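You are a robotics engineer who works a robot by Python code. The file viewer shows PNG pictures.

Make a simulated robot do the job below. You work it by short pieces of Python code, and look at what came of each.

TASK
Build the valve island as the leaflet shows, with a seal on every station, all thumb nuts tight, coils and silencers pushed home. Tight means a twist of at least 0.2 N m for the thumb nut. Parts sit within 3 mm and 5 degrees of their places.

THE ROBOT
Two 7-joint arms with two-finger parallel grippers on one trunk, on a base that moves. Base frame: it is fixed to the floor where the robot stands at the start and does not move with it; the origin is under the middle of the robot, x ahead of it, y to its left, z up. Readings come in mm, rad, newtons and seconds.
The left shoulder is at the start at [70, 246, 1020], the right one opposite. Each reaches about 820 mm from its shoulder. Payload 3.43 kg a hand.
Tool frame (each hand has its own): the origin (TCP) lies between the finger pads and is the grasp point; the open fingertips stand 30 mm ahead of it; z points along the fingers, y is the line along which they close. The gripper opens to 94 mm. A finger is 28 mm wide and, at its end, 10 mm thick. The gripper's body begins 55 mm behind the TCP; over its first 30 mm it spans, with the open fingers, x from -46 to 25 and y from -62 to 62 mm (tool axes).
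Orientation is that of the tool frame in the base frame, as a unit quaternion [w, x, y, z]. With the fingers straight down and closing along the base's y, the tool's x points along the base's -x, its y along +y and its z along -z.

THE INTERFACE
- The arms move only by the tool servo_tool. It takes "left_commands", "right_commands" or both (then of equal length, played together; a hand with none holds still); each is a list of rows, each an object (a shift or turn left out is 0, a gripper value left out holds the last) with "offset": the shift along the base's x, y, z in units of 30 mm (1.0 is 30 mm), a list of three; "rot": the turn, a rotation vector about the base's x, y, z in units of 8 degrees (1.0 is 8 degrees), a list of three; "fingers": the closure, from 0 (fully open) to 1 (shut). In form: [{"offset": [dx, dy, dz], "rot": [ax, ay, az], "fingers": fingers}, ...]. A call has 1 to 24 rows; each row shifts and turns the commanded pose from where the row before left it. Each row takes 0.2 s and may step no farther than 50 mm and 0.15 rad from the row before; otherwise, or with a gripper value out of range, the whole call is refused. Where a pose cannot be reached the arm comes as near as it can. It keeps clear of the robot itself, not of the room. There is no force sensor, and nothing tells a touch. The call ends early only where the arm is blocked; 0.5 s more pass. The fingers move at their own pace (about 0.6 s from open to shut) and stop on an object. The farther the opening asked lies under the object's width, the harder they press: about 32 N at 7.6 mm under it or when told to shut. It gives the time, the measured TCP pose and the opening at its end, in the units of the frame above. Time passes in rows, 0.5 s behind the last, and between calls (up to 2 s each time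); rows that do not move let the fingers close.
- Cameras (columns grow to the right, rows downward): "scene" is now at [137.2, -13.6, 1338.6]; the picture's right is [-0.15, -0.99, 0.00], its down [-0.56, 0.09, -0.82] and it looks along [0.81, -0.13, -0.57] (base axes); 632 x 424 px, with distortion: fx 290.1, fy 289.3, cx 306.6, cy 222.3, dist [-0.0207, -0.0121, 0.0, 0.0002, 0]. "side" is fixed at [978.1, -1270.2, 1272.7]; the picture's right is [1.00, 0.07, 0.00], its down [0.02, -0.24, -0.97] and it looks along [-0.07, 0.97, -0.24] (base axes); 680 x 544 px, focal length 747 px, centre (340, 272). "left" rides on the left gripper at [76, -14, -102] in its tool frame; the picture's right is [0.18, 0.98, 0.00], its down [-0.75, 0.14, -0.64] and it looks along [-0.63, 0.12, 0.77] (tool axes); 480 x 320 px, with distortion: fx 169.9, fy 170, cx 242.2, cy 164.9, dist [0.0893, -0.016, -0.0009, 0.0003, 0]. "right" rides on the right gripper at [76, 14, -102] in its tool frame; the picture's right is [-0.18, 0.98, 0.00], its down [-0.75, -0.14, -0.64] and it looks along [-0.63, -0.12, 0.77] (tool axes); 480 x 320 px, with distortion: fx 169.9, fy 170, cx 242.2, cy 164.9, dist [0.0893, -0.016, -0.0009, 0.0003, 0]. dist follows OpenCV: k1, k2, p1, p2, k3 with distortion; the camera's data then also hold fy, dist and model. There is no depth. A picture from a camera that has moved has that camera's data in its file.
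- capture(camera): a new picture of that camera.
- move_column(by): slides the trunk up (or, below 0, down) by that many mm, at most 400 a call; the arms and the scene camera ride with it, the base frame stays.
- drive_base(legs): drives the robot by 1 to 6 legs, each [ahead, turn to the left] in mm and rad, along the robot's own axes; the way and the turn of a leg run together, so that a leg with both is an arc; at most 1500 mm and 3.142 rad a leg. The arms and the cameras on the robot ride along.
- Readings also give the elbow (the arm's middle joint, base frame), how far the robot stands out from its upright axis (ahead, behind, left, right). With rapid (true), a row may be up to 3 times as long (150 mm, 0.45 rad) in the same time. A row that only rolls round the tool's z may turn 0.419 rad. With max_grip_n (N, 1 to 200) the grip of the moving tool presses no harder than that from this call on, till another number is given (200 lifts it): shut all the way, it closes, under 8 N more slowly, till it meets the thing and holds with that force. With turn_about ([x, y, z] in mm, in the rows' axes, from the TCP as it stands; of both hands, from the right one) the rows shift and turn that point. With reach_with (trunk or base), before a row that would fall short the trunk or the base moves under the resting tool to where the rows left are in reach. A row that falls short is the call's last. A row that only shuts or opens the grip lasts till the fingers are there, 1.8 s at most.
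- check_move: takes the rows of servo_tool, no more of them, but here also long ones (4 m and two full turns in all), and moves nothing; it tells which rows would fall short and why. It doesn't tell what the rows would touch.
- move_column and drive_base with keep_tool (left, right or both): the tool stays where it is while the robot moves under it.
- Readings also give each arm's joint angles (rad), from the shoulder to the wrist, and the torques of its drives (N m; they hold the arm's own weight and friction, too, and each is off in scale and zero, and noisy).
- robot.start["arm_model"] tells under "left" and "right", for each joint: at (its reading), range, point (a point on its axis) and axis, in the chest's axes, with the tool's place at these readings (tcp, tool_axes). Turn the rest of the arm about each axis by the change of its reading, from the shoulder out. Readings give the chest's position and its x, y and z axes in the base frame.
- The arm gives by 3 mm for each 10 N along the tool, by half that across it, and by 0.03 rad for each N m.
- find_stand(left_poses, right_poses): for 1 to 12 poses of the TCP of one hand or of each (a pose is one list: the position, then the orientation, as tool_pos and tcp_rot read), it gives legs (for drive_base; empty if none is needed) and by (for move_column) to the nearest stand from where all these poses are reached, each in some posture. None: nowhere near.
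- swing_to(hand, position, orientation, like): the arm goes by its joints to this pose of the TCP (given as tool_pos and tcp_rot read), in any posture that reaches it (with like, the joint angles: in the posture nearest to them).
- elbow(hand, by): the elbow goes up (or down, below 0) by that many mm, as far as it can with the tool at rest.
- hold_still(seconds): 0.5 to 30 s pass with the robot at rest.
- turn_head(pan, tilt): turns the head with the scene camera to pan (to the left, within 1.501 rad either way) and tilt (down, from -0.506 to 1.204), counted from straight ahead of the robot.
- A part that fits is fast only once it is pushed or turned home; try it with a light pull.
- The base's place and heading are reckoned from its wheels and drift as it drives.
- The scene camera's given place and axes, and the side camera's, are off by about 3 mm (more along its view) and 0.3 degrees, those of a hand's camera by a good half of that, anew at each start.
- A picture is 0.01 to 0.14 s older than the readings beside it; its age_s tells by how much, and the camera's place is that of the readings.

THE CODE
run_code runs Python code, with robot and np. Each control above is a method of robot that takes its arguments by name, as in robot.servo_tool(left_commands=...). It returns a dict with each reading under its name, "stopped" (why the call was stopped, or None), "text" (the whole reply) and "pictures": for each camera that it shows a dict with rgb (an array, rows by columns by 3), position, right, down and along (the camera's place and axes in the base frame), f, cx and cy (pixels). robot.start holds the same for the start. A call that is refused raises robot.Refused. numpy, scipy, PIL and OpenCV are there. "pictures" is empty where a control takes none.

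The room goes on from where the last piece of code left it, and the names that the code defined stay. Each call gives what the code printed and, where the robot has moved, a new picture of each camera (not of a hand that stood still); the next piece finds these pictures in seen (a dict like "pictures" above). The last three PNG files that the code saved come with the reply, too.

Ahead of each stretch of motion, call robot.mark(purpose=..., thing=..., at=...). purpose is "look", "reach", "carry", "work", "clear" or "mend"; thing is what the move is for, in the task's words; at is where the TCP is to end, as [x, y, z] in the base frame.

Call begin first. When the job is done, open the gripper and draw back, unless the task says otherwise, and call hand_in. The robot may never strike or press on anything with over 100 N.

Request:
begin()

```text
The code runs in /workdir/runs/start0.
time: 0.0
left_tool_pos: [512.8, 224.8, 1024.2]
left_tcp_rot: [0.0, 0.0, 1.0, 0.0]
left_grip_width: 94.0
left_joint angles: [2.827, 0.066, 0.117, 1.571, 0.333, -1.504, 0.56]
left_joint torques: [12.92, 0.06, 1.19, -7.09, 0.05, -0.06, 0.02]
left_elbow: [188.7, 260.7, 1288.3]
right_tool_pos: [339.8, -113.4, 1046.3]
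right_tcp_rot: [-0.001, -0.001, 1.0, 0.001]
right_grip_width: 93.9
right_joint angles: [2.96, 0.55, 0.834, 2.075, -0.005, -1.667, 1.461]
right_joint torques: [6.78, -0.11, 4.1, -6.44, -0.01, -0.09, 0.01]
right_elbow: [135.6, -381.1, 1269.8]
trunk travel left (down, up): [-600.0, 240.0]
robot x, y, heading: [-1.4, 1.0, 0.005]
stands out: [571.0, 272.0, 315.0, 454.0]
chest position: [0.0, 0.6, 1019.9]
chest axes: [[1.0, 0.0, -0.0001], [0.0, 1.0, 0.0], [0.0001, 0.0, 1.0]]
head pan, tilt: [-0.155, 0.609]
at 0 s; pictures: scene, right, left, side
```

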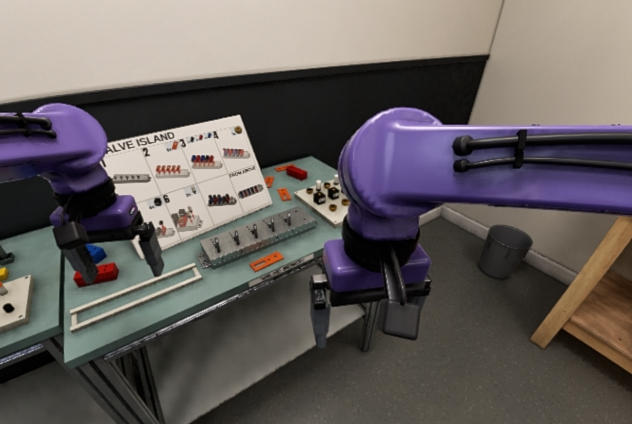

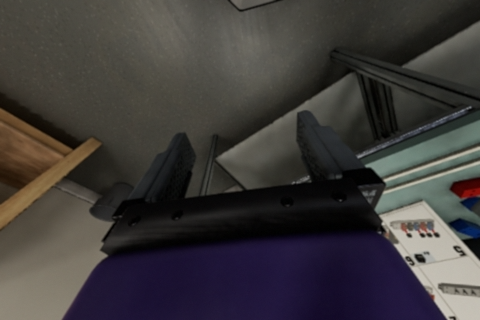

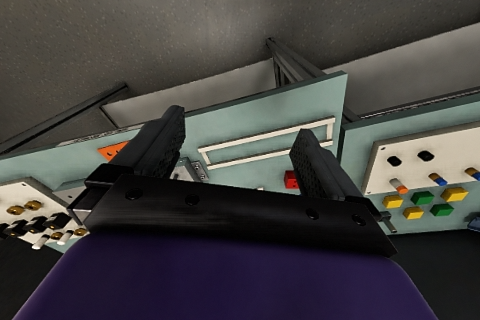

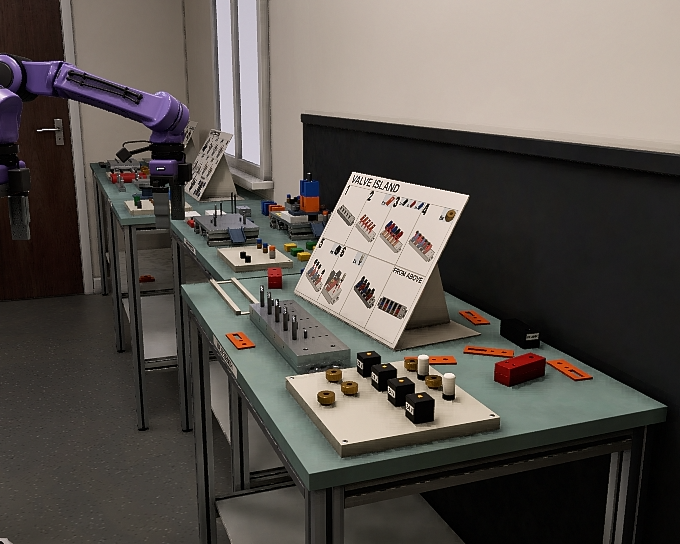

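```python
from PIL import Image
import cv2, json
st=robot.start
print(st.keys())
print(st['text'])
print(json.dumps(st['arm_model'],default=str))
for k,v in st['pictures'].items():
    print(k,{a:b for a,b in v.items() if a!='rgb'}, v['rgb'].shape)
def crop(p,box,s,name):
    im=Image.fromarray(p['rgb'] if isinstance(p,dict) else p).crop(box)
    im=im.resize((int(im.width*s),int(im.height*s)),Image.LANCZOS); im.save(name)
crop(st['pictures']['scene'],(50,100,370,350),4,'a.png')
crop(st['pictures']['side'],(280,160,490,360),5,'b.png')
crop(st['pictures']['side'],(180,250,680,480),3,'c.png')
```

```text
dict_keys(['stopped', 'text', 'time', 'left_tool_pos', 'left_tcp_rot', 'left_grip_width', 'left_joint angles', 'left_joint torques', 'left_elbow', 'right_tool_pos', 'right_tcp_rot', 'right_grip_width', 'right_joint angles', 'right_joint torques', 'right_elbow', 'trunk travel left (down, up)', 'robot x, y, heading', 'stands out', 'chest position', 'chest axes', 'head pan, tilt', 'pictures', 'arm_model'])
time: 0.0
left_tool_pos: [512.8, 224.8, 1024.2]
left_tcp_rot: [0.0, 0.0, 1.0, 0.0]
left_grip_width: 94.0
left_joint angles: [2.827, 0.066, 0.117, 1.571, 0.333, -1.504, 0.56]
left_joint torques: [12.92, 0.06, 1.19, -7.09, 0.05, -0.06, 0.02]
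left_elbow: [188.7, 260.7, 1288.3]
right_tool_pos: [339.8, -113.4, 1046.3]
right_tcp_rot: [-0.001, -0.001, 1.0, 0.001]
right_grip_width: 93.9
right_joint angles: [2.96, 0.55, 0.834, 2.075, -0.005, -1.667, 1.461]
right_joint torques: [6.78, -0.11, 4.1, -6.44, -0.01, -0.09, 0.01]
right_elbow: [135.6, -381.1, 1269.8]
trunk travel left (down, up): [-600.0, 240.0]
robot x, y, heading: [-1.4, 1.0, 0.005]
stands out: [571.0, 272.0, 315.0, 454.0]
chest position: [0.0, 0.6, 1019.9]
chest axes: [[1.0, 0.0, -0.0001], [0.0, 1.0, 0.0], [0.0001, 0.0, 1.0]]
head pan, tilt: [-0.155, 0.609]
{"left": {"at": [2.82674, 0.06685, 0.11729, 1.57045, 0.33371, -1.50447, 0.56025], "range": [[-1.15192, 2.96706], [-0.40143, 2.56563], [-2.56563, 2.56563], [0.03491, 2.51327], [-2.86234, 2.86234], [-2.86234, 2.86234], [-3.00197, 3.00197]], "point": [[69.9, 177.1, 0.1], [69.9, 246.3, 0.1], [96.7, 252.1, 82.5], [187.4, 262.2, 265.9], [297.9, 251.7, 262.0], [513.2, 225.1, 193.8], [513.3, 225.1, 138.8]], "axis": [[0.0, -1.0, 0.0], [-0.9509, 0.0, 0.3095], [-0.3088, -0.0668, -0.9488], [0.0907, 0.9909, -0.0993], [-0.9469, 0.1166, 0.2996], [-0.4603, -0.7334, 0.5002], [-0.0002, 0.0002, 1.0]], "slides": [false, false, false, false, false, false, false], "tcp": [513.3, 225.1, 3.8], "tool_axes": [[-1.0, 0.0, -0.0002], [0.0, 1.0, -0.0002], [0.0002, -0.0002, -1.0]]}, "right": {"at": [2.96008, 0.54978, 0.83409, 2.07537, -0.00559, -1.66627, 1.46084], "range": [[-1.15192, 2.96706], [-0.40143, 2.56563], [-2.56563, 2.56563], [0.03491, 2.51327], [-2.86234, 2.86234], [-2.86234, 2.86234], [-3.00197, 3.00197]], "point": [[69.9, -177.1, 0.1], [69.9, -246.3, 0.1], [83.2, -291.7, 72.9], [136.1, -378.8, 250.6], [211.1, -297.1, 257.0], [339.6, -113.9, 216.5], [339.7, -113.9, 161.5]], "axis": [[0.0, -1.0, 0.0], [0.9836, 0.0, -0.1804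], [0.1538, -0.5225, 0.8387], [-0.6652, 0.5729, 0.4789], [0.5653, 0.8054, -0.1783], [0.8611, -0.0939, -0.4996], [0.0006, 0.0001, -1.0]], "slides": [false, false, false, false, false, false, false], "tcp": [339.7, -113.9, 26.5], "tool_axes": [[-1.0, -0.0012, -0.0006], [-0.0012, 1.0, 0.0001], [0.0006, 0.0001, -1.0]]}}
scene {'position': array([ 137.2,  -13.6, 1338.6]), 'right': array([-0.1542, -0.988 ,  0.    ]), 'down': array([-0.5648,  0.0882, -0.8205]), 'along': array([ 0.8107, -0.1266, -0.5717]), 'f': 290.1, 'cx': 306.6, 'cy': 222.3, 'fy': 289.3, 'dist': array([-0.0207, -0.0121,  0.    ,  0.0002,  0.    ]), 'model': 'radial', 'age_s': 0.028} (424, 632, 3)
right {'position': array([ 263.5, -100. , 1147.7]), 'right': array([1.835e-01, 9.830e-01, 1.000e-04]), 'down': array([ 0.7534, -0.1406,  0.6424]), 'along': array([ 0.6315, -0.1177, -0.7664]), 'f': 169.9, 'cx': 242.2, 'cy': 164.9, 'fy': 170.0, 'dist': array([ 0.0893, -0.016 , -0.0009,  0.0003,  0.    ]), 'model': 'radial', 'age_s': 0.026} (320, 480, 3)
left {'position': array([ 436.3,  210.5, 1125.8]), 'right': array([-1.848e-01,  9.828e-01, -2.000e-04]), 'down': array([0.7538, 0.1418, 0.6417]), 'along': array([ 0.6306,  0.1184, -0.767 ]), 'f': 169.9, 'cx': 242.2, 'cy': 164.9, 'fy': 170.0, 'dist': array([ 0.0893, -0.016 , -0.0009,  0.0003,  0.    ]), 'model': 'radial', 'age_s': 0.033} (320, 480, 3)
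side {'position': array([  978.1, -1270.2,  1272.7]), 'right': array([0.9972, 0.0747, 0.    ]), 'down': array([ 0.0179, -0.239 , -0.9709]), 'along': array([-0.0726,  0.9682, -0.2396]), 'f': 747.3, 'cx': 340.0, 'cy': 272.0, 'age_s': 0.036} (544, 680, 3)
at 0 s; pictures: a.png, b.png, c.png
```

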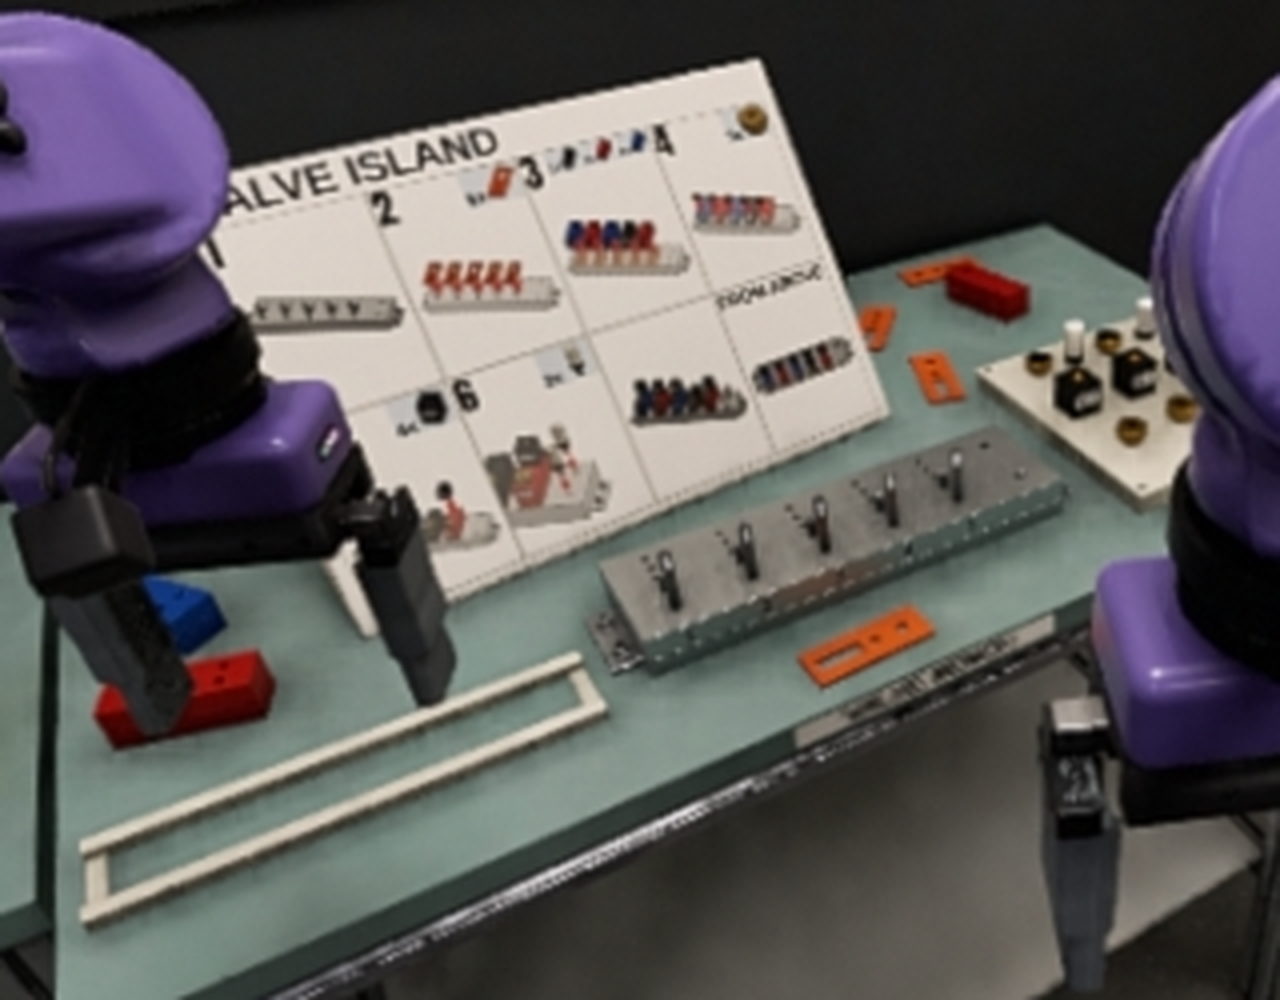

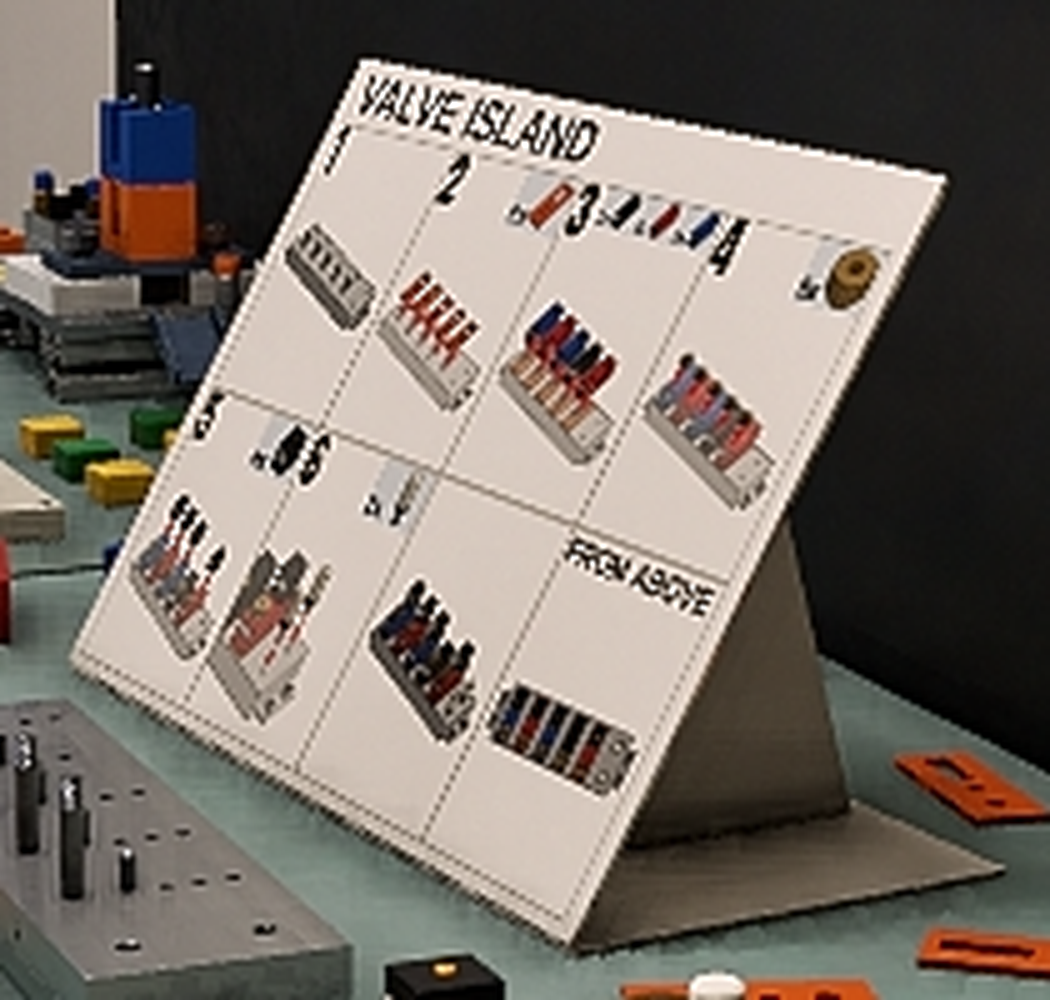

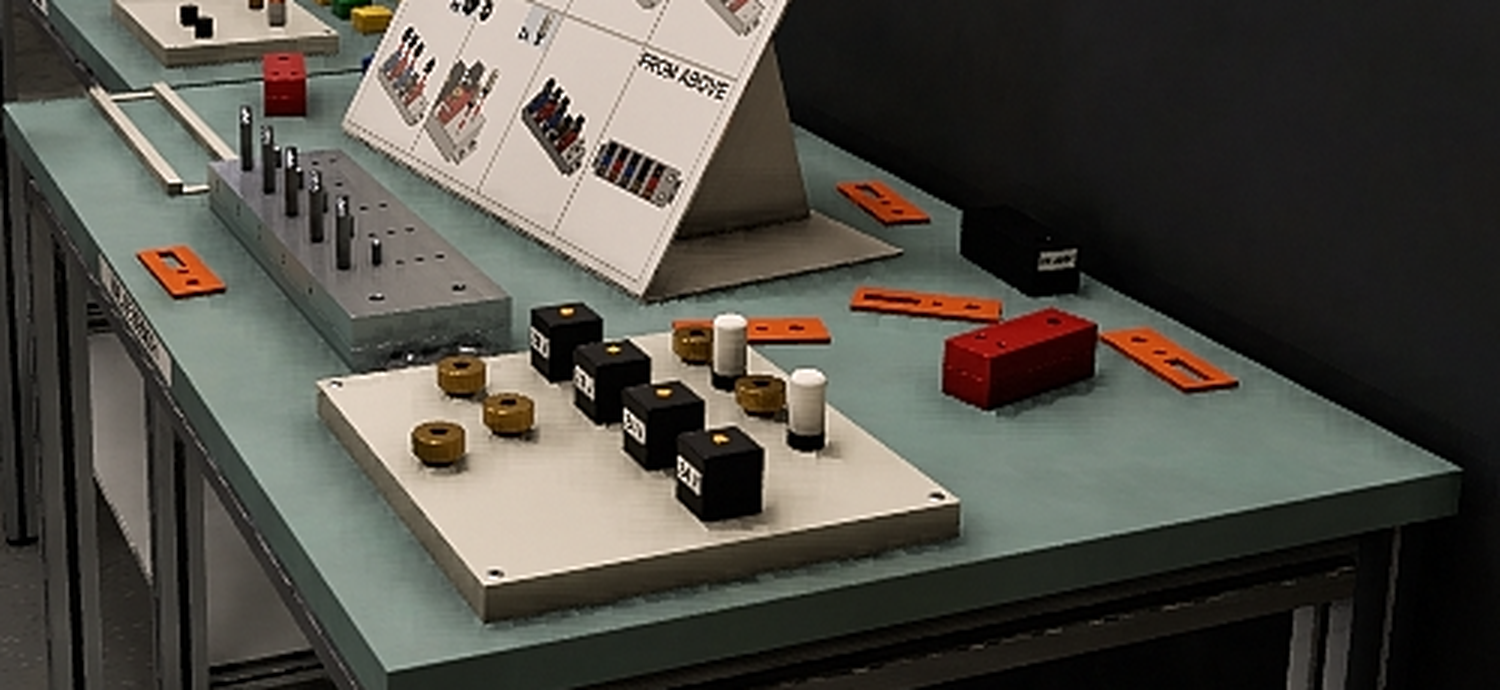

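```python
from scipy.spatial.transform import Rotation as Rot
np.set_printoptions(precision=3,suppress=True,linewidth=150)
def Kd(p):
    K=np.array([[p['f'],0,p['cx']],[0,p.get('fy',p['f']),p['cy']],[0,0,1.]])
    d=np.array(p.get('dist',np.zeros(5)),float)
    return K,d
def Rc(p):
    M=np.array([p['right'],p['down'],p['along']],float)
    U,S,Vt=np.linalg.svd(M); return U@Vt
def ray(p,u,v):
    K,d=Kd(p)
    x=cv2.undistortPointsIter(np.array([[[u,v]]],float),K,d,None,None,(cv2.TERM_CRITERIA_COUNT|cv2.TERM_CRITERIA_EPS,100,1e-9))[0,0]
    r=Rc(p).T@np.array([x[0],x[1],1.]); return r/np.linalg.norm(r)
def proj(p,X):
    X=np.atleast_2d(np.array(X,float)); K,d=Kd(p)
    Y=(X-p['position'])@Rc(p).T
    x=Y[:,0]/Y[:,2]; y=Y[:,1]/Y[:,2]; r2=x*x+y*y
    k=1+d[0]*r2+d[1]*r2**2+d[4]*r2**3
    xd=x*k+2*d[2]*x*y+d[3]*(r2+2*x*x); yd=y*k+d[2]*(r2+2*y*y)+2*d[3]*x*y
    return np.stack([K[0,0]*xd+K[0,2],K[1,1]*yd+K[1,2]],1)
def onz(p,u,v,z):
    r=ray(p,u,v); t=(z-p['position'][2])/r[2]; return p['position']+t*r
def tri(*obs):
    A=np.zeros((3,3));b=np.zeros(3);rs=[]
    for p,u,v in obs:
        r=ray(p,u,v);M=np.eye(3)-np.outer(r,r);A+=M;b+=M@p['position'];rs.append((M,p['position']))
    X=np.linalg.solve(A,b)
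    return X,[round(float(np.linalg.norm(M@(X-c))),1) for M,c in rs]
S0=st['pictures']['scene'];D0=st['pictures']['side'];L0=st['pictures']['left']
def a2(x,y): return (50+x/4-.5,100+y/4-.5)
def c2(x,y): return (180+x/3-.5,250+y/3-.5)
def b2(x,y): return (280+x/5-.5,160+y/5-.5)
for n,a,c in [('leaf TR',a2(760,58),b2(947,177)),('leaf BR',a2(888,412),b2(573,948)),('man FR top',a2(1065,483),c2(352,318)),('man BR top',a2(997,427),c2(510,298)),('man FL top',a2(645,645),c2(210,160)),
  ('tray BL',a2(977,370),c2(725,330)),('tray FL',a2(1143,497),c2(318,380)),('table BR',a2(1045,225),c2(1460,470)),('stud1',a2(663,555),c2(246,108)),('stud5',a2(956,455),c2(343,198)),('seal',a2(865,645),c2(180,270)),('redR',a2(988,280),c2(1020,332))]:
    print(n,tri((S0,*a),(D0,*c)))
crop(L0,(0,50,480,300),3,'a.png')
```

```text
leaf TR (array([1107.111,   50.044, 1093.542]), [4.0, 4.0])
leaf BR (array([982.216, -27.584, 831.845]), [4.4, 4.4])
man FR top (array([ 825.26 , -148.553,  856.821]), [0.9, 0.9])
man BR top (array([ 907.82 , -109.682,  857.34 ]), [1.9, 1.9])
man FL top (array([692.541, 136.587, 858.014]), [0.2, 0.2])
tray BL (array([1026.006, -107.976,  842.678]), [3.2, 3.2])
tray FL (array([ 815.449, -205.759,  844.387]), [1.3, 1.3])
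table BR (array([1377.825, -227.957,  827.35 ]), [5.1, 5.1])
stud1 (array([721.885, 120.283, 900.502]), [2.1, 2.1])
stud5 (array([810.242, -68.337, 898.853]), [1.1, 1.1])
seal (array([700.695,   3.785, 829.263]), [2.2, 2.2])
redR (array([1179.319, -137.268,  856.939]), [3.2, 3.2])
at 0 s; pictures: a.png
```

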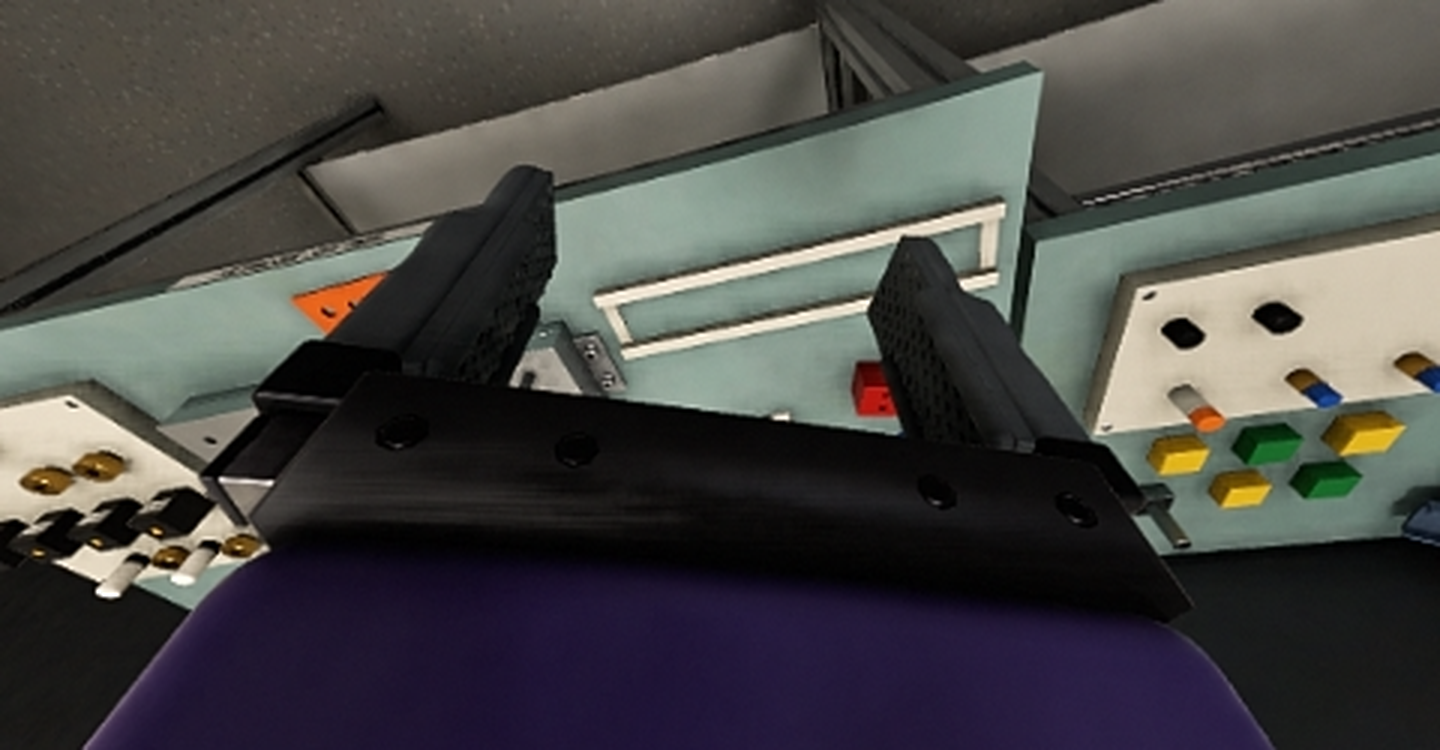

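```python
th=np.radians(25)
U=np.array([np.cos(th),np.sin(th),0]);V=np.array([-np.sin(th),np.cos(th),0])
def bf(X): return np.array([X@U,X@V,X[2]]).round(0)
ZT=828
for n,c,z in [('tbl FR',c2(388,672),ZT),('tbl BR',c2(1460,470),ZT),('tbl FL',c2(5,106),ZT),('seal front',c2(180,270),ZT),('seal a',c2(752,329),ZT),('seal b',c2(926,303),ZT),('seal c',c2(1168,358),ZT),('seal d',c2(882,200),ZT),
 ('black',c2(1020,228),ZT+30),('red',c2(1020,332),ZT+30),('red2',c2(283,65),ZT+30),('stand back R',c2(902,253),ZT),('leaf BR',c2(645,298),ZT),('leaf BL',c2(343,128),ZT),('tray FL',c2(318,380),843),('tray FR',c2(485,587),843),('tray BR',c2(960,500),843),
 ('nut1',c2(462,365),860),('nut2',c2(508,402),860),('nut3',c2(438,432),860),('nut4',c2(695,334),860),('nut5',c2(760,384),860),('coil1',c2(567,311),875),('coil4',c2(720,438),875),('sil1',c2(730,318),880),('sil2',c2(807,375),880)]:
    X=onz(D0,*c,z); print(n,X.round(0),bf(X))
for n,c,z in [('red2',a2(185,675),ZT+30),('blue',a2(180,595),ZT+30),('tbl FL',(65,362),ZT),('frame',a2(82,915),ZT+8),('frame',a2(606,703),ZT+8),('frame',a2(580,656),ZT+8),('leaf BL',a2(368,635),ZT)]:
    X=onz(S0,*c,z); print(n,X.round(0),bf(X))
print(bf(np.array([1107.111,   50.044, 1093.542])),bf(np.array([721.885, 120.283, 900.502])),bf(np.array([810.242, -68.337, 898.853])))
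crop(D0,(150,130,400,330),5,'a.png')
crop(S0,(0,200,200,400),5,'b.png')
```

```text
tbl FR [ 881. -471.  828.] [ 599. -800.  828.]
tbl BR [1371. -241.  828.] [1141. -798.  828.]
tbl FL [485. 375. 828.] [598. 135. 828.]
seal front [700.   2. 828.] [ 635. -294.  828.]
seal a [1041.  -74.  828.] [ 912. -507.  828.]
seal b [1143.  -23.  828.] [1027. -504.  828.]
seal c [1264. -102.  828.] [1103. -627.  828.]
seal d [1138.  178.  828.] [1106. -319.  828.]
black [1204.   30.  858.] [1104. -482.  858.]
red [1176. -149.  858.] [1003. -632.  858.]
red2 [698. 402. 858.] [803.  69. 858.]
stand back R [1139.   67.  828.] [1061. -420.  828.]
leaf BR [981. -27. 828.] [ 877. -439.  828.]
leaf BL [754. 331. 828.] [824. -19. 828.]
tray FL [ 814. -205.  843.] [ 651. -530.  843.]
tray FR [ 916. -426.  843.] [ 650. -773.  843.]
tray BR [1123. -326.  843.] [ 880. -770.  843.]
nut1 [ 890. -222.  860.] [ 713. -577.  860.]
nut2 [ 916. -268.  860.] [ 717. -630.  860.]
nut3 [ 886. -307.  860.] [ 673. -652.  860.]
nut4 [1007. -170.  860.] [ 841. -579.  860.]
nut5 [1037. -236.  860.] [ 840. -652.  860.]
coil1 [ 941. -181.  875.] [ 776. -562.  875.]
coil4 [1014. -339.  875.] [ 776. -736.  875.]
sil1 [1023. -199.  880.] [ 843. -613.  880.]
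sil2 [1057. -273.  880.] [ 842. -694.  880.]
red2 [706. 408. 858.] [812.  71. 858.]
blue [787. 444. 858.] [901.  70. 858.]
tbl FL [481. 386. 828.] [600. 147. 828.]
frame [553. 406. 836.] [672. 134. 836.]
frame [668. 161. 836.] [ 674. -137.  836.]
frame [713. 183. 836.] [ 724. -136.  836.]
leaf BL [764. 328. 828.] [832. -25. 828.]
[1025. -423. 1094.] [ 705. -196.  901.] [ 705. -404.  899.]
at 0 s; pictures: a.png, b.png
```

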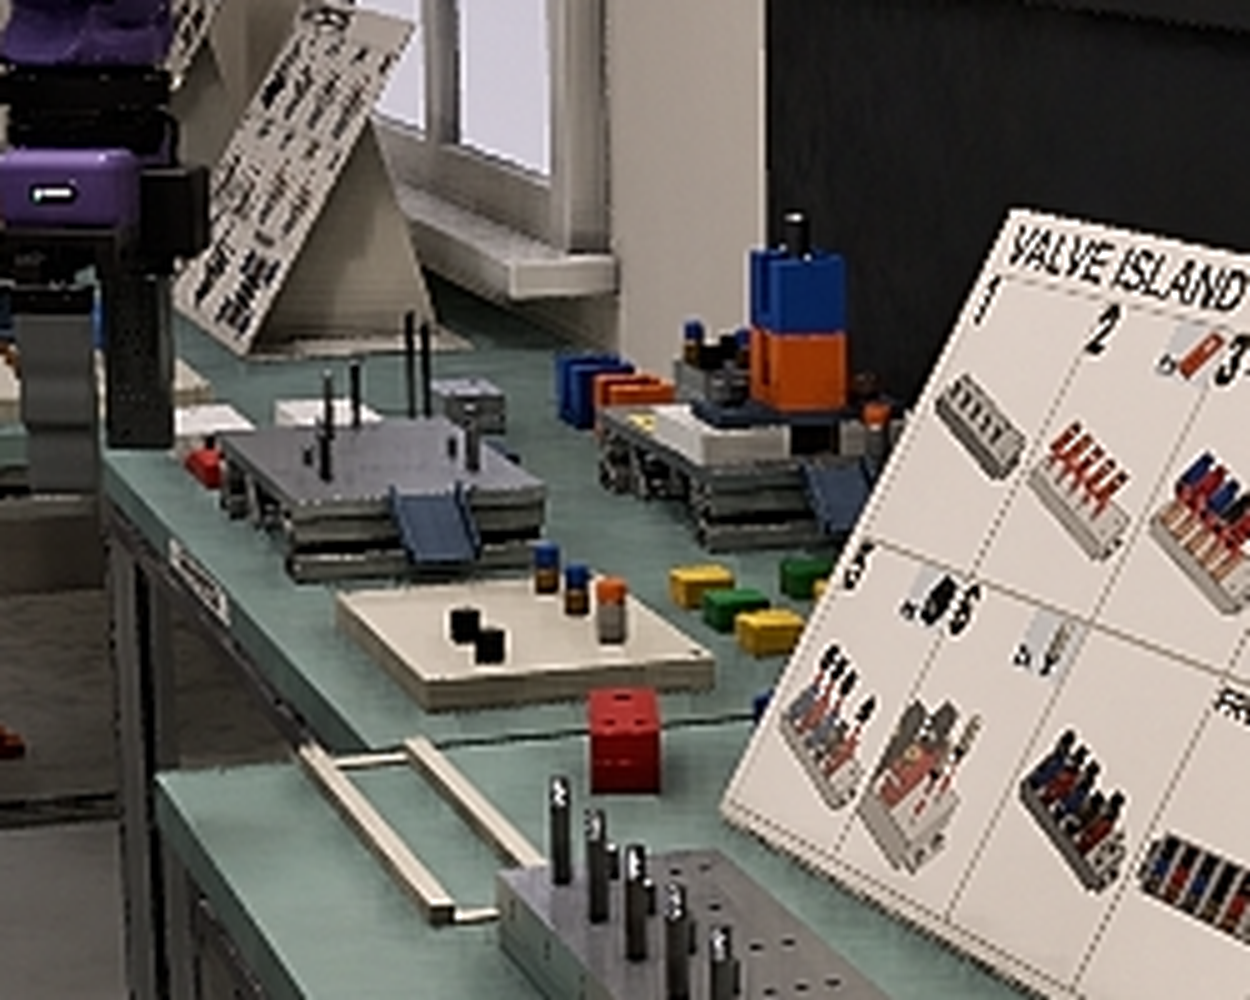

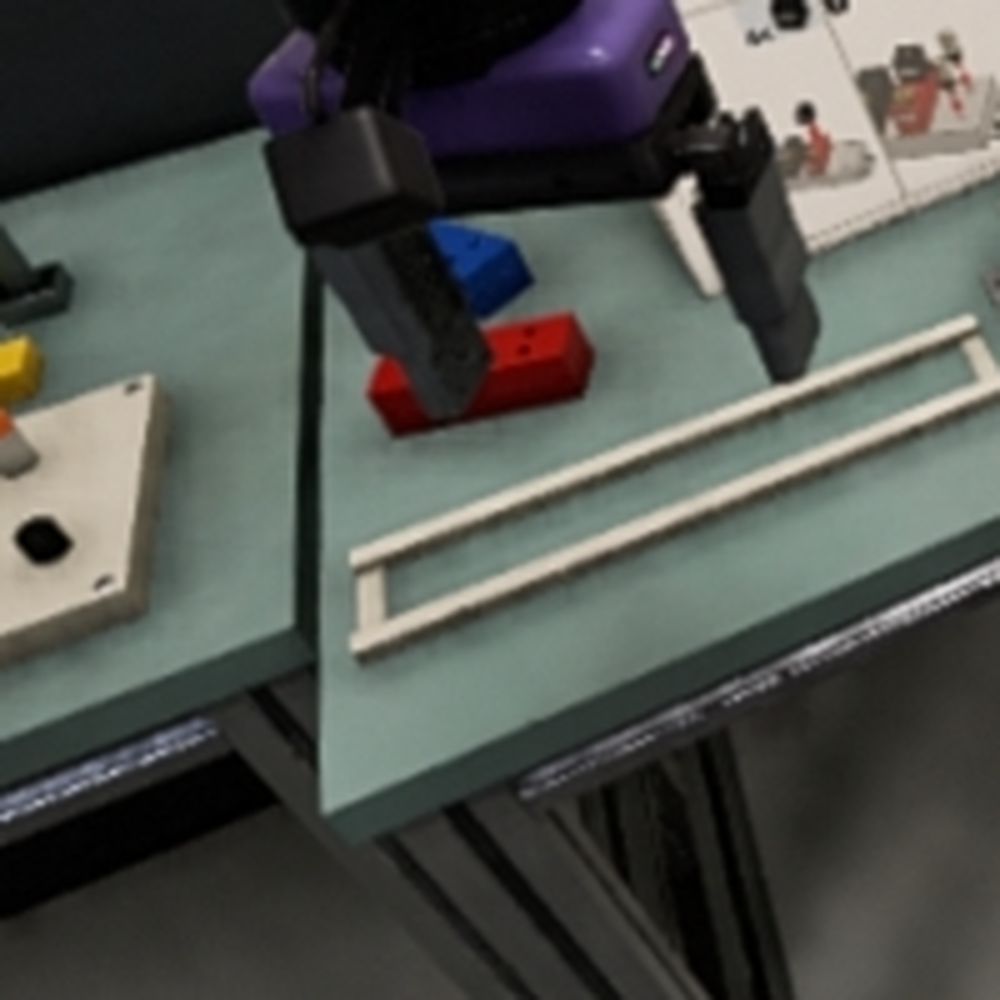

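```python
def fb(u,v,z): return u*U+v*V+np.array([0,0,z])
def Rdown(yaw):  # fingers down; yaw = direction (base) in which the hand camera looks (tool -x)
    return Rot.from_euler('z',yaw).as_matrix()@np.diag([-1.,1,-1])
def quat(R):
    q=Rot.from_matrix(R).as_quat(); return [float(q[3]),float(q[0]),float(q[1]),float(q[2])]
def Rq(q): return Rot.from_quat([q[1],q[2],q[3],q[0]]).as_matrix()
def pose(X,R): return [float(x) for x in X]+quat(R)
R0=st['pictures']['right']
for z in (0,100,200,300): print(z,onz(R0,240,10,z),onz(R0,229,0,z),onz(R0,280,0,z))
# wall
def plane(p,a,b):
    n=np.cross(ray(p,*a),ray(p,*b)); n/=np.linalg.norm(n); return n,n@p['position']
n1,d1=plane(D0,(302,114),(679,153)); n2,d2=plane(S0,(100,100),(488,56))
for v in (-800,-300,100):
    X=np.linalg.solve(np.array([n1,n2,V]),np.array([d1,d2,v])); print('dado top',bf(X))
for px in [(440,215),(400,235),(540,275),(600,308),(497,275),(535,345),(575,333)]:
    print(px,bf(onz(S0,*px,0)))
for nm,(u,v) in dict(b=(1027,-504),c=(1103,-627),d=(1106,-319),front=(635,-294)).items():
    r=robot.find_stand(right_poses=[pose(fb(u,v,860),Rdown(th))])
    print(nm,r['text'] if r else r)
```

```text
0 [ 247.288 -107.862    0.   ] [ 206.056 -152.404    0.   ] [251.168  82.537   0.   ]
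100 [ 248.7   -107.177  100.   ] [ 211.061 -147.838  100.   ] [252.243  66.632 100.   ]
200 [ 250.113 -106.492  200.   ] [ 216.066 -143.272  200.   ] [253.317  50.728 200.   ]
300 [ 251.525 -105.807  300.   ] [ 221.071 -138.706  300.   ] [254.392  34.823 300.   ]
dado top [ 936. -800. 1209.]
dado top [ 851. -300. 1218.]
dado top [ 783.  100. 1225.]
(440, 215) [ 1178. -2133.     0.]
(400, 235) [ 1177. -1637.     0.]
(540, 275) [  369. -2066.     0.]
(600, 308) [   31. -2074.     0.]
(497, 275) [  532. -1830.     0.]
(535, 345) [  154. -1496.     0.]
(575, 333) [   56. -1752.     0.]
b legs: [[0.0, -0.321], [474.3, 0.0], [0.0, 1.368]]
by: 0.0
c legs: [[0.0, -0.518], [604.7, 0.0], [0.0, 2.089]]
by: 0.0
d legs: [[0.0, -0.321], [474.3, 0.0], [0.0, 1.892]]
by: 0.0
front legs: [[0.0, 0.785], [212.1, 0.0], [0.0, -0.785]]
by: 0.0
at 0 s; pictures: scene, side
```

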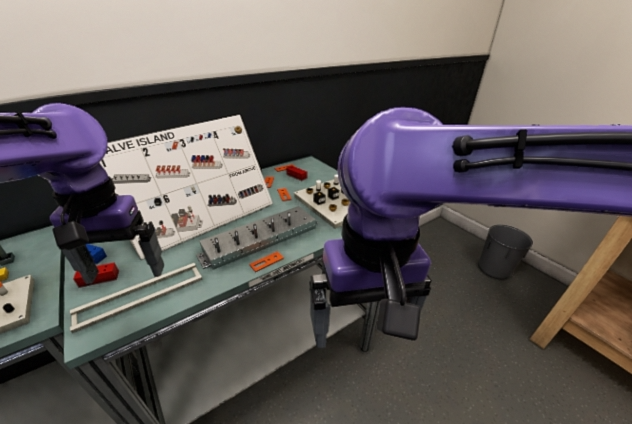

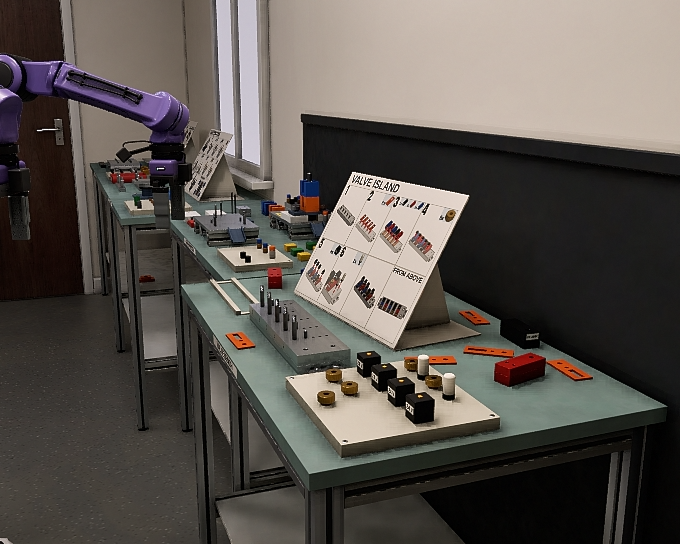

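```python
from scipy.optimize import least_squares
AM=st['arm_model']
def fk(side,q):
    m=AM[side]; R=np.eye(3); t=np.zeros(3); pts=[];axs=[]
    for i in range(7):
        p=np.array(m['point'][i]);a=np.array(m['axis'][i]);a=a/np.linalg.norm(a)
        pts.append(R@p+t);axs.append(R@a)
        Ri=Rot.from_rotvec(a*(q[i]-m['at'][i])).as_matrix()
        t=R@(p-Ri@p)+t; R=R@Ri
    return R@np.array(m['tcp'])+t, R@np.array(m['tool_axes']).T, np.array(pts),np.array(axs)
def ik(side,X,R,q0,elb=None):
    lo,hi=np.array(AM[side]['range']).T
    def f(q):
        p,Rr,pts,_=fk(side,q)
        r=[(p-X),200*Rot.from_matrix(Rr@R.T).as_rotvec(),0.3*(q-q0)]
        if elb is not None: r.append([0.2*(pts[3][2]-elb)])
        return np.concatenate(r)
    s=least_squares(f,np.clip(q0,lo+.011,hi-.011),bounds=(lo+.01,hi-.01))
    return s.x,np.linalg.norm(s.fun[:6])
def Rz(a): return Rot.from_euler('z',a).as_matrix()
def test(side,cu,cv,hd,zc,u,v,z,yaw,tilt=0):
    C=fb(cu,cv,zc);Rb=Rz(th+np.radians(hd))
    R=Rdown(th+np.radians(yaw))@Rot.from_euler('y',np.radians(tilt)).as_matrix()
    q,e=ik(side,Rb.T@(fb(u,v,z)-C),Rb.T@R,np.array(AM[side]['at']))
    pts=fk(side,q)[2]
    return q.round(2),round(e,1),bf(Rb@pts[3]+C)
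for cfg in [(340,-450,45,1020),(340,-450,45,1150),(340,-450,35,1150)]:
    print(cfg)
    for n,a in dict(front=(635,-294,858,90),s1=(735,-196,890,0),s5=(735,-404,890,0),s5h=(735,-404,980,0),a=(912,-507,858,-20),b=(1027,-504,858,140),c=(1103,-627,858,-90),d=(1106,-360,855,90,-30)).items():
        print(n,test('right',*cfg,*a))
# rectified top view from the side camera
def rect(p,u0,u1,v0,v1,z,s):
    us=np.arange(u1,u0,-1/s);vs=np.arange(v1,v0,-1/s)
    uu,vv=np.meshgrid(us,vs,indexing='ij')
    X=uu.reshape(-1,1)*U+vv.reshape(-1,1)*V+[0,0,z]
    px=proj(p,X).astype(np.float32).reshape(len(us),len(vs),2)
    return cv2.remap(p['rgb'],px[...,0],px[...,1],cv2.INTER_CUBIC)
Image.fromarray(rect(D0,580,1200,-820,160,829,1.5)).save('a.png')
Image.fromarray(rect(S0,580,1200,-820,160,829,1.5)).save('b.png')
```

```text
(340, -450, 45, 1020)
front (array([ 2.47,  0.57,  0.89,  2.38, -0.74, -1.21,  0.95]), np.float64(0.0), array([ 784., -549., 1208.]))
s1 (array([ 2.61,  0.17,  0.55,  1.87, -0.2 , -1.1 ,  1.82]), np.float64(0.0), array([ 706., -481., 1256.]))
s5 (array([ 2.87,  1.26,  0.49,  2.5 , -0.67, -1.76,  2.36]), np.float64(4.7), array([ 793., -730., 1110.]))
s5h (array([ 2.96,  1.24,  0.71,  2.4 , -0.3 , -2.03,  2.46]), np.float64(0.0), array([ 783., -734., 1127.]))
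a (array([ 2.38,  1.82,  0.94,  2.13, -0.82, -2.27,  2.32]), np.float64(0.0), array([ 751., -792.,  973.]))
b (array([ 2.61,  1.49,  0.56,  1.64, -0.87, -1.93, -0.92]), np.float64(0.0), array([ 796., -748., 1042.]))
c (array([ 2.74,  0.89, -0.43,  1.24, -0.2 , -1.33,  2.15]), np.float64(0.0), array([ 793., -674., 1169.]))
d (array([ 2.08,  1.1 ,  0.79,  1.16, -0.44, -1.25, -0.67]), np.float64(0.0), array([ 839., -651., 1074.]))
(340, -450, 45, 1150)
front (array([ 2.1 ,  0.44,  0.76,  2.32, -1.29, -0.99,  1.15]), np.float64(0.0), array([ 810., -476., 1269.]))
s1 (array([ 2.36,  0.01,  0.43,  1.86, -0.36, -0.72,  1.74]), np.float64(0.0), array([ 716., -411., 1337.]))
s5 (array([ 2.45,  1.19,  0.39,  2.5 , -1.28, -1.34,  2.31]), np.float64(2.8), array([ 819., -694., 1223.]))
s5h (array([ 2.6 ,  1.31,  0.6 ,  2.5 , -0.84, -1.73,  2.37]), np.float64(9.4), array([ 806., -722., 1215.]))
a (array([ 2.71,  0.72, -0.4 ,  2.08, -0.76, -0.6 ,  1.42]), np.float64(0.0), array([ 784., -636., 1330.]))
b (array([ 2.32,  1.38,  0.43,  1.59, -1.05, -1.38, -1.16]), np.float64(0.0), array([ 810., -727., 1175.]))
c (array([ 2.38,  1.02, -0.24,  1.18, -0.3 , -1.06,  2.05]), np.float64(0.0), array([ 827., -666., 1235.]))
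d (array([ 1.71,  1.04,  0.87,  1.05, -0.38, -1.  , -0.94]), np.float64(0.0), array([ 850., -625., 1155.]))
(340, -450, 35, 1150)
front (array([ 2.07,  0.24,  0.84,  2.17, -1.17, -0.97,  0.98]), np.float64(0.0), array([ 779., -500., 1271.]))
s1 (array([ 2.27, -0.12,  0.56,  1.66, -0.32, -0.84,  1.72]), np.float64(0.0), array([ 702., -435., 1314.]))
s5 (array([ 2.62,  0.11,  0.23,  2.36, -0.55, -0.41,  1.49]), np.float64(0.0), array([ 692., -536., 1386.]))
s5h (array([ 2.84,  0.47,  0.35,  2.39, -0.56, -0.91,  1.73]), np.float64(0.0), array([ 693., -651., 1393.]))
a (array([ 2.48,  0.81,  0.05,  1.95, -0.9 , -0.85,  1.65]), np.float64(0.0), array([ 779., -698., 1290.]))
b (array([ 1.97,  1.02,  0.7 ,  1.43, -0.91, -1.29, -1.23]), np.float64(0.0), array([ 808., -713., 1194.]))
c (array([ 2.04,  0.82,  0.11,  1.02, -0.23, -1.14,  2.1 ]), np.float64(0.0), array([ 815., -674., 1215.]))
d (array([ 1.56,  0.68,  1.  ,  0.75, -0.29, -1.12, -0.94]), np.float64(0.0), array([ 829., -608., 1132.]))
at 0 s; pictures: a.png, b.png
```

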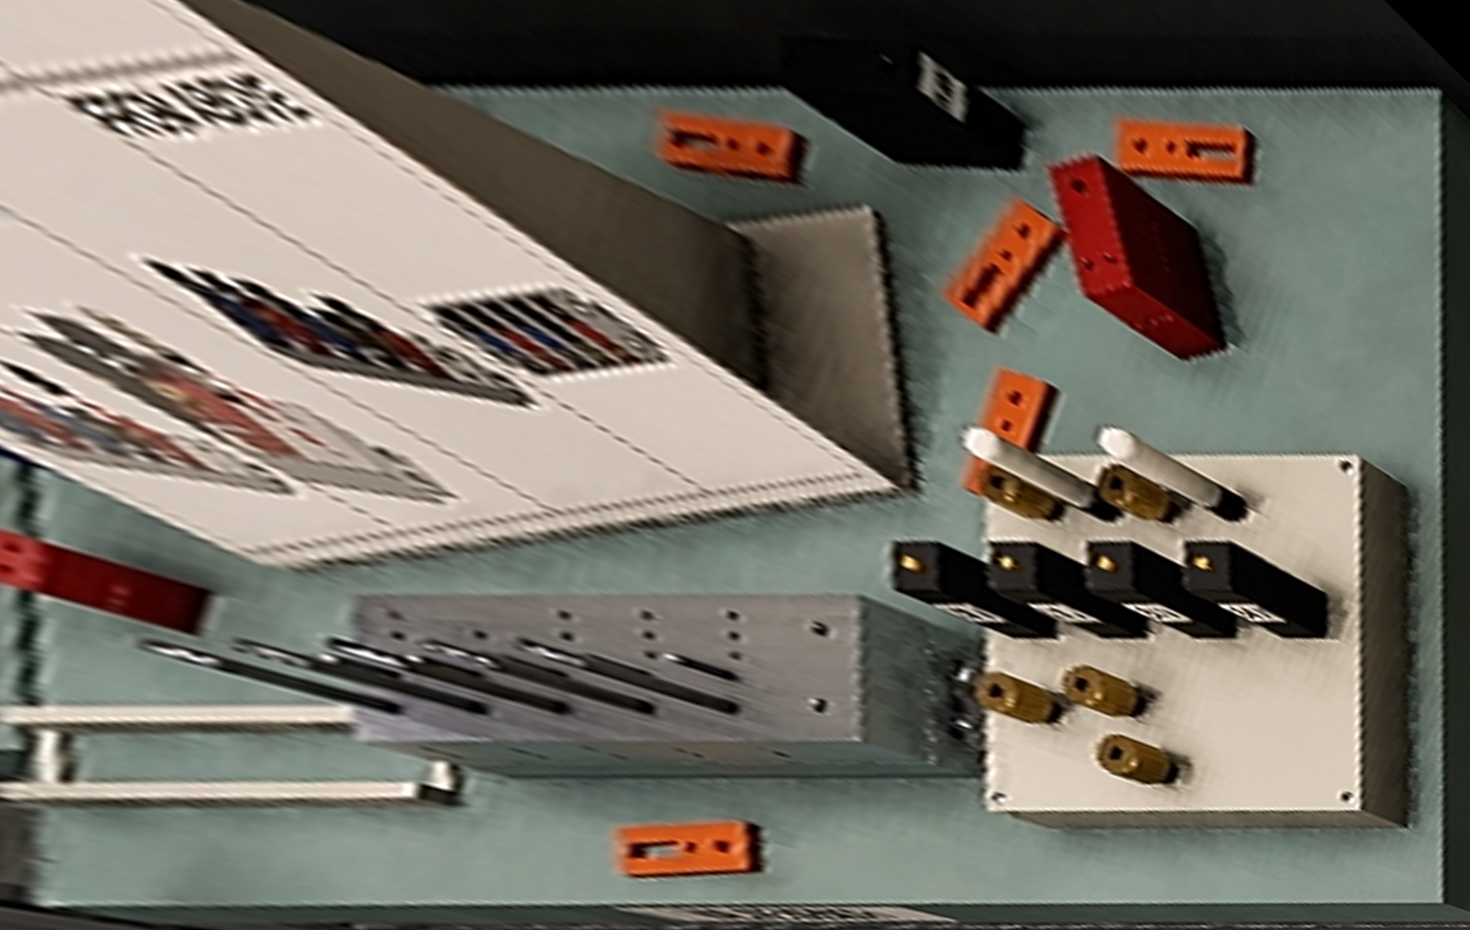

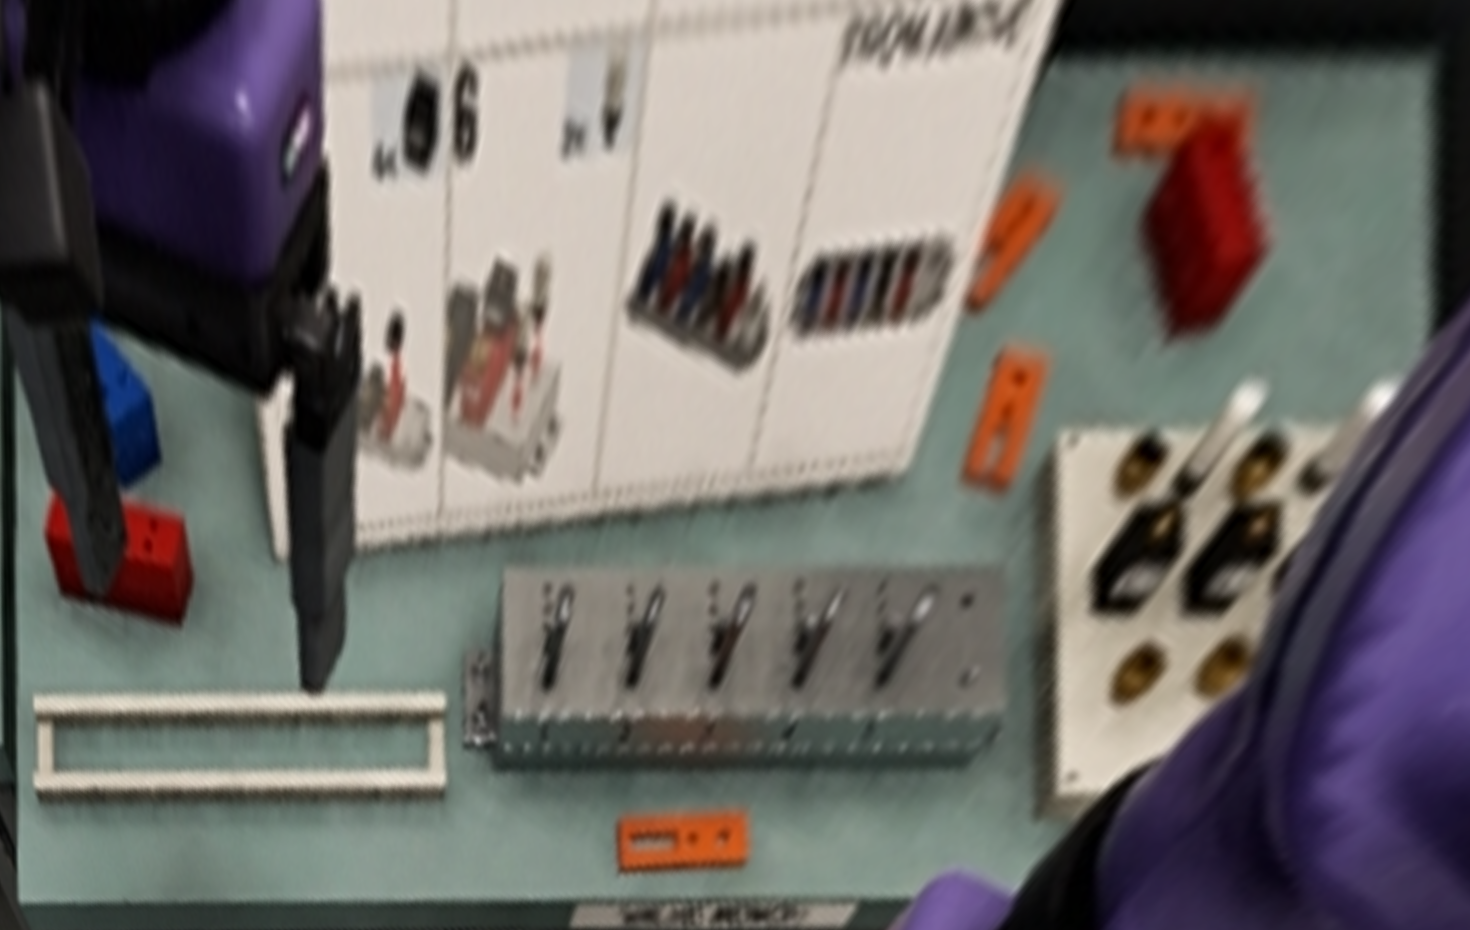

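```python
print('shelf FR',[ (bf(x[0]),x[1]) for x in [tri((S0,365,314),(L0,101,107))]])
print('leg foot',[ (bf(x[0]),x[1]) for x in [tri((S0,365,351),(L0,125,83))]])
src=np.float32([b2(360,58),b2(947,177),b2(573,948),b2(70,660)])
H=cv2.getPerspectiveTransform(src,np.float32([[0,0],[1680,0],[1680,1188],[0,1188]]))
Image.fromarray(cv2.warpPerspective(D0['rgb'],H,(1680,1188),flags=cv2.INTER_CUBIC)).save('a.png')
def sim(legs,p=(0,0,-th)):
    x,y,h=p;out=[]
    for d,a in legs:
        for i in range(20):
            x+=d/20*np.cos(h+a/40);y+=d/20*np.sin(h+a/40);h+=a/20;out.append((x,y,np.degrees(h)))
    return np.array(out)
def f(z):
    e=sim([[z[0],z[1]],[z[2],np.radians(60)-z[1]]])[-1]; return [e[0]-335,e[1]+450,0.3*(z[2]-120)]
s=least_squares(f,[400,-1,150]);print(s.x,s.fun);print(sim([[s.x[0],s.x[1]],[s.x[2],np.radians(60)-s.x[1]]])[::3])
```

```text
shelf FR [(array([ 644., -729.,  293.]), [0.9, 0.9])]
leg foot [(array([ 611., -737.,   26.]), [8.3, 8.3])]
[502.57   -1.162 120.   ] [-0. -0.  0.]
[[  22.456  -11.277  -28.33 ]
 [  85.375  -52.646  -38.319]
 [ 140.164 -104.302  -48.309]
 [ 185.162 -164.679  -58.298]
 [ 219.004 -231.946  -68.288]
 [ 240.665 -304.064  -78.277]
 [ 249.486 -378.847  -88.267]
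 [ 250.505 -415.916  -78.937]
 [ 256.8   -432.701  -59.947]
 [ 268.214 -446.524  -40.958]
 [ 283.505 -455.881  -21.968]
 [ 301.009 -459.753   -2.979]
 [ 318.82  -457.719   16.011]
 [ 335.    -450.      35.   ]]
at 0 s; pictures: a.png
```

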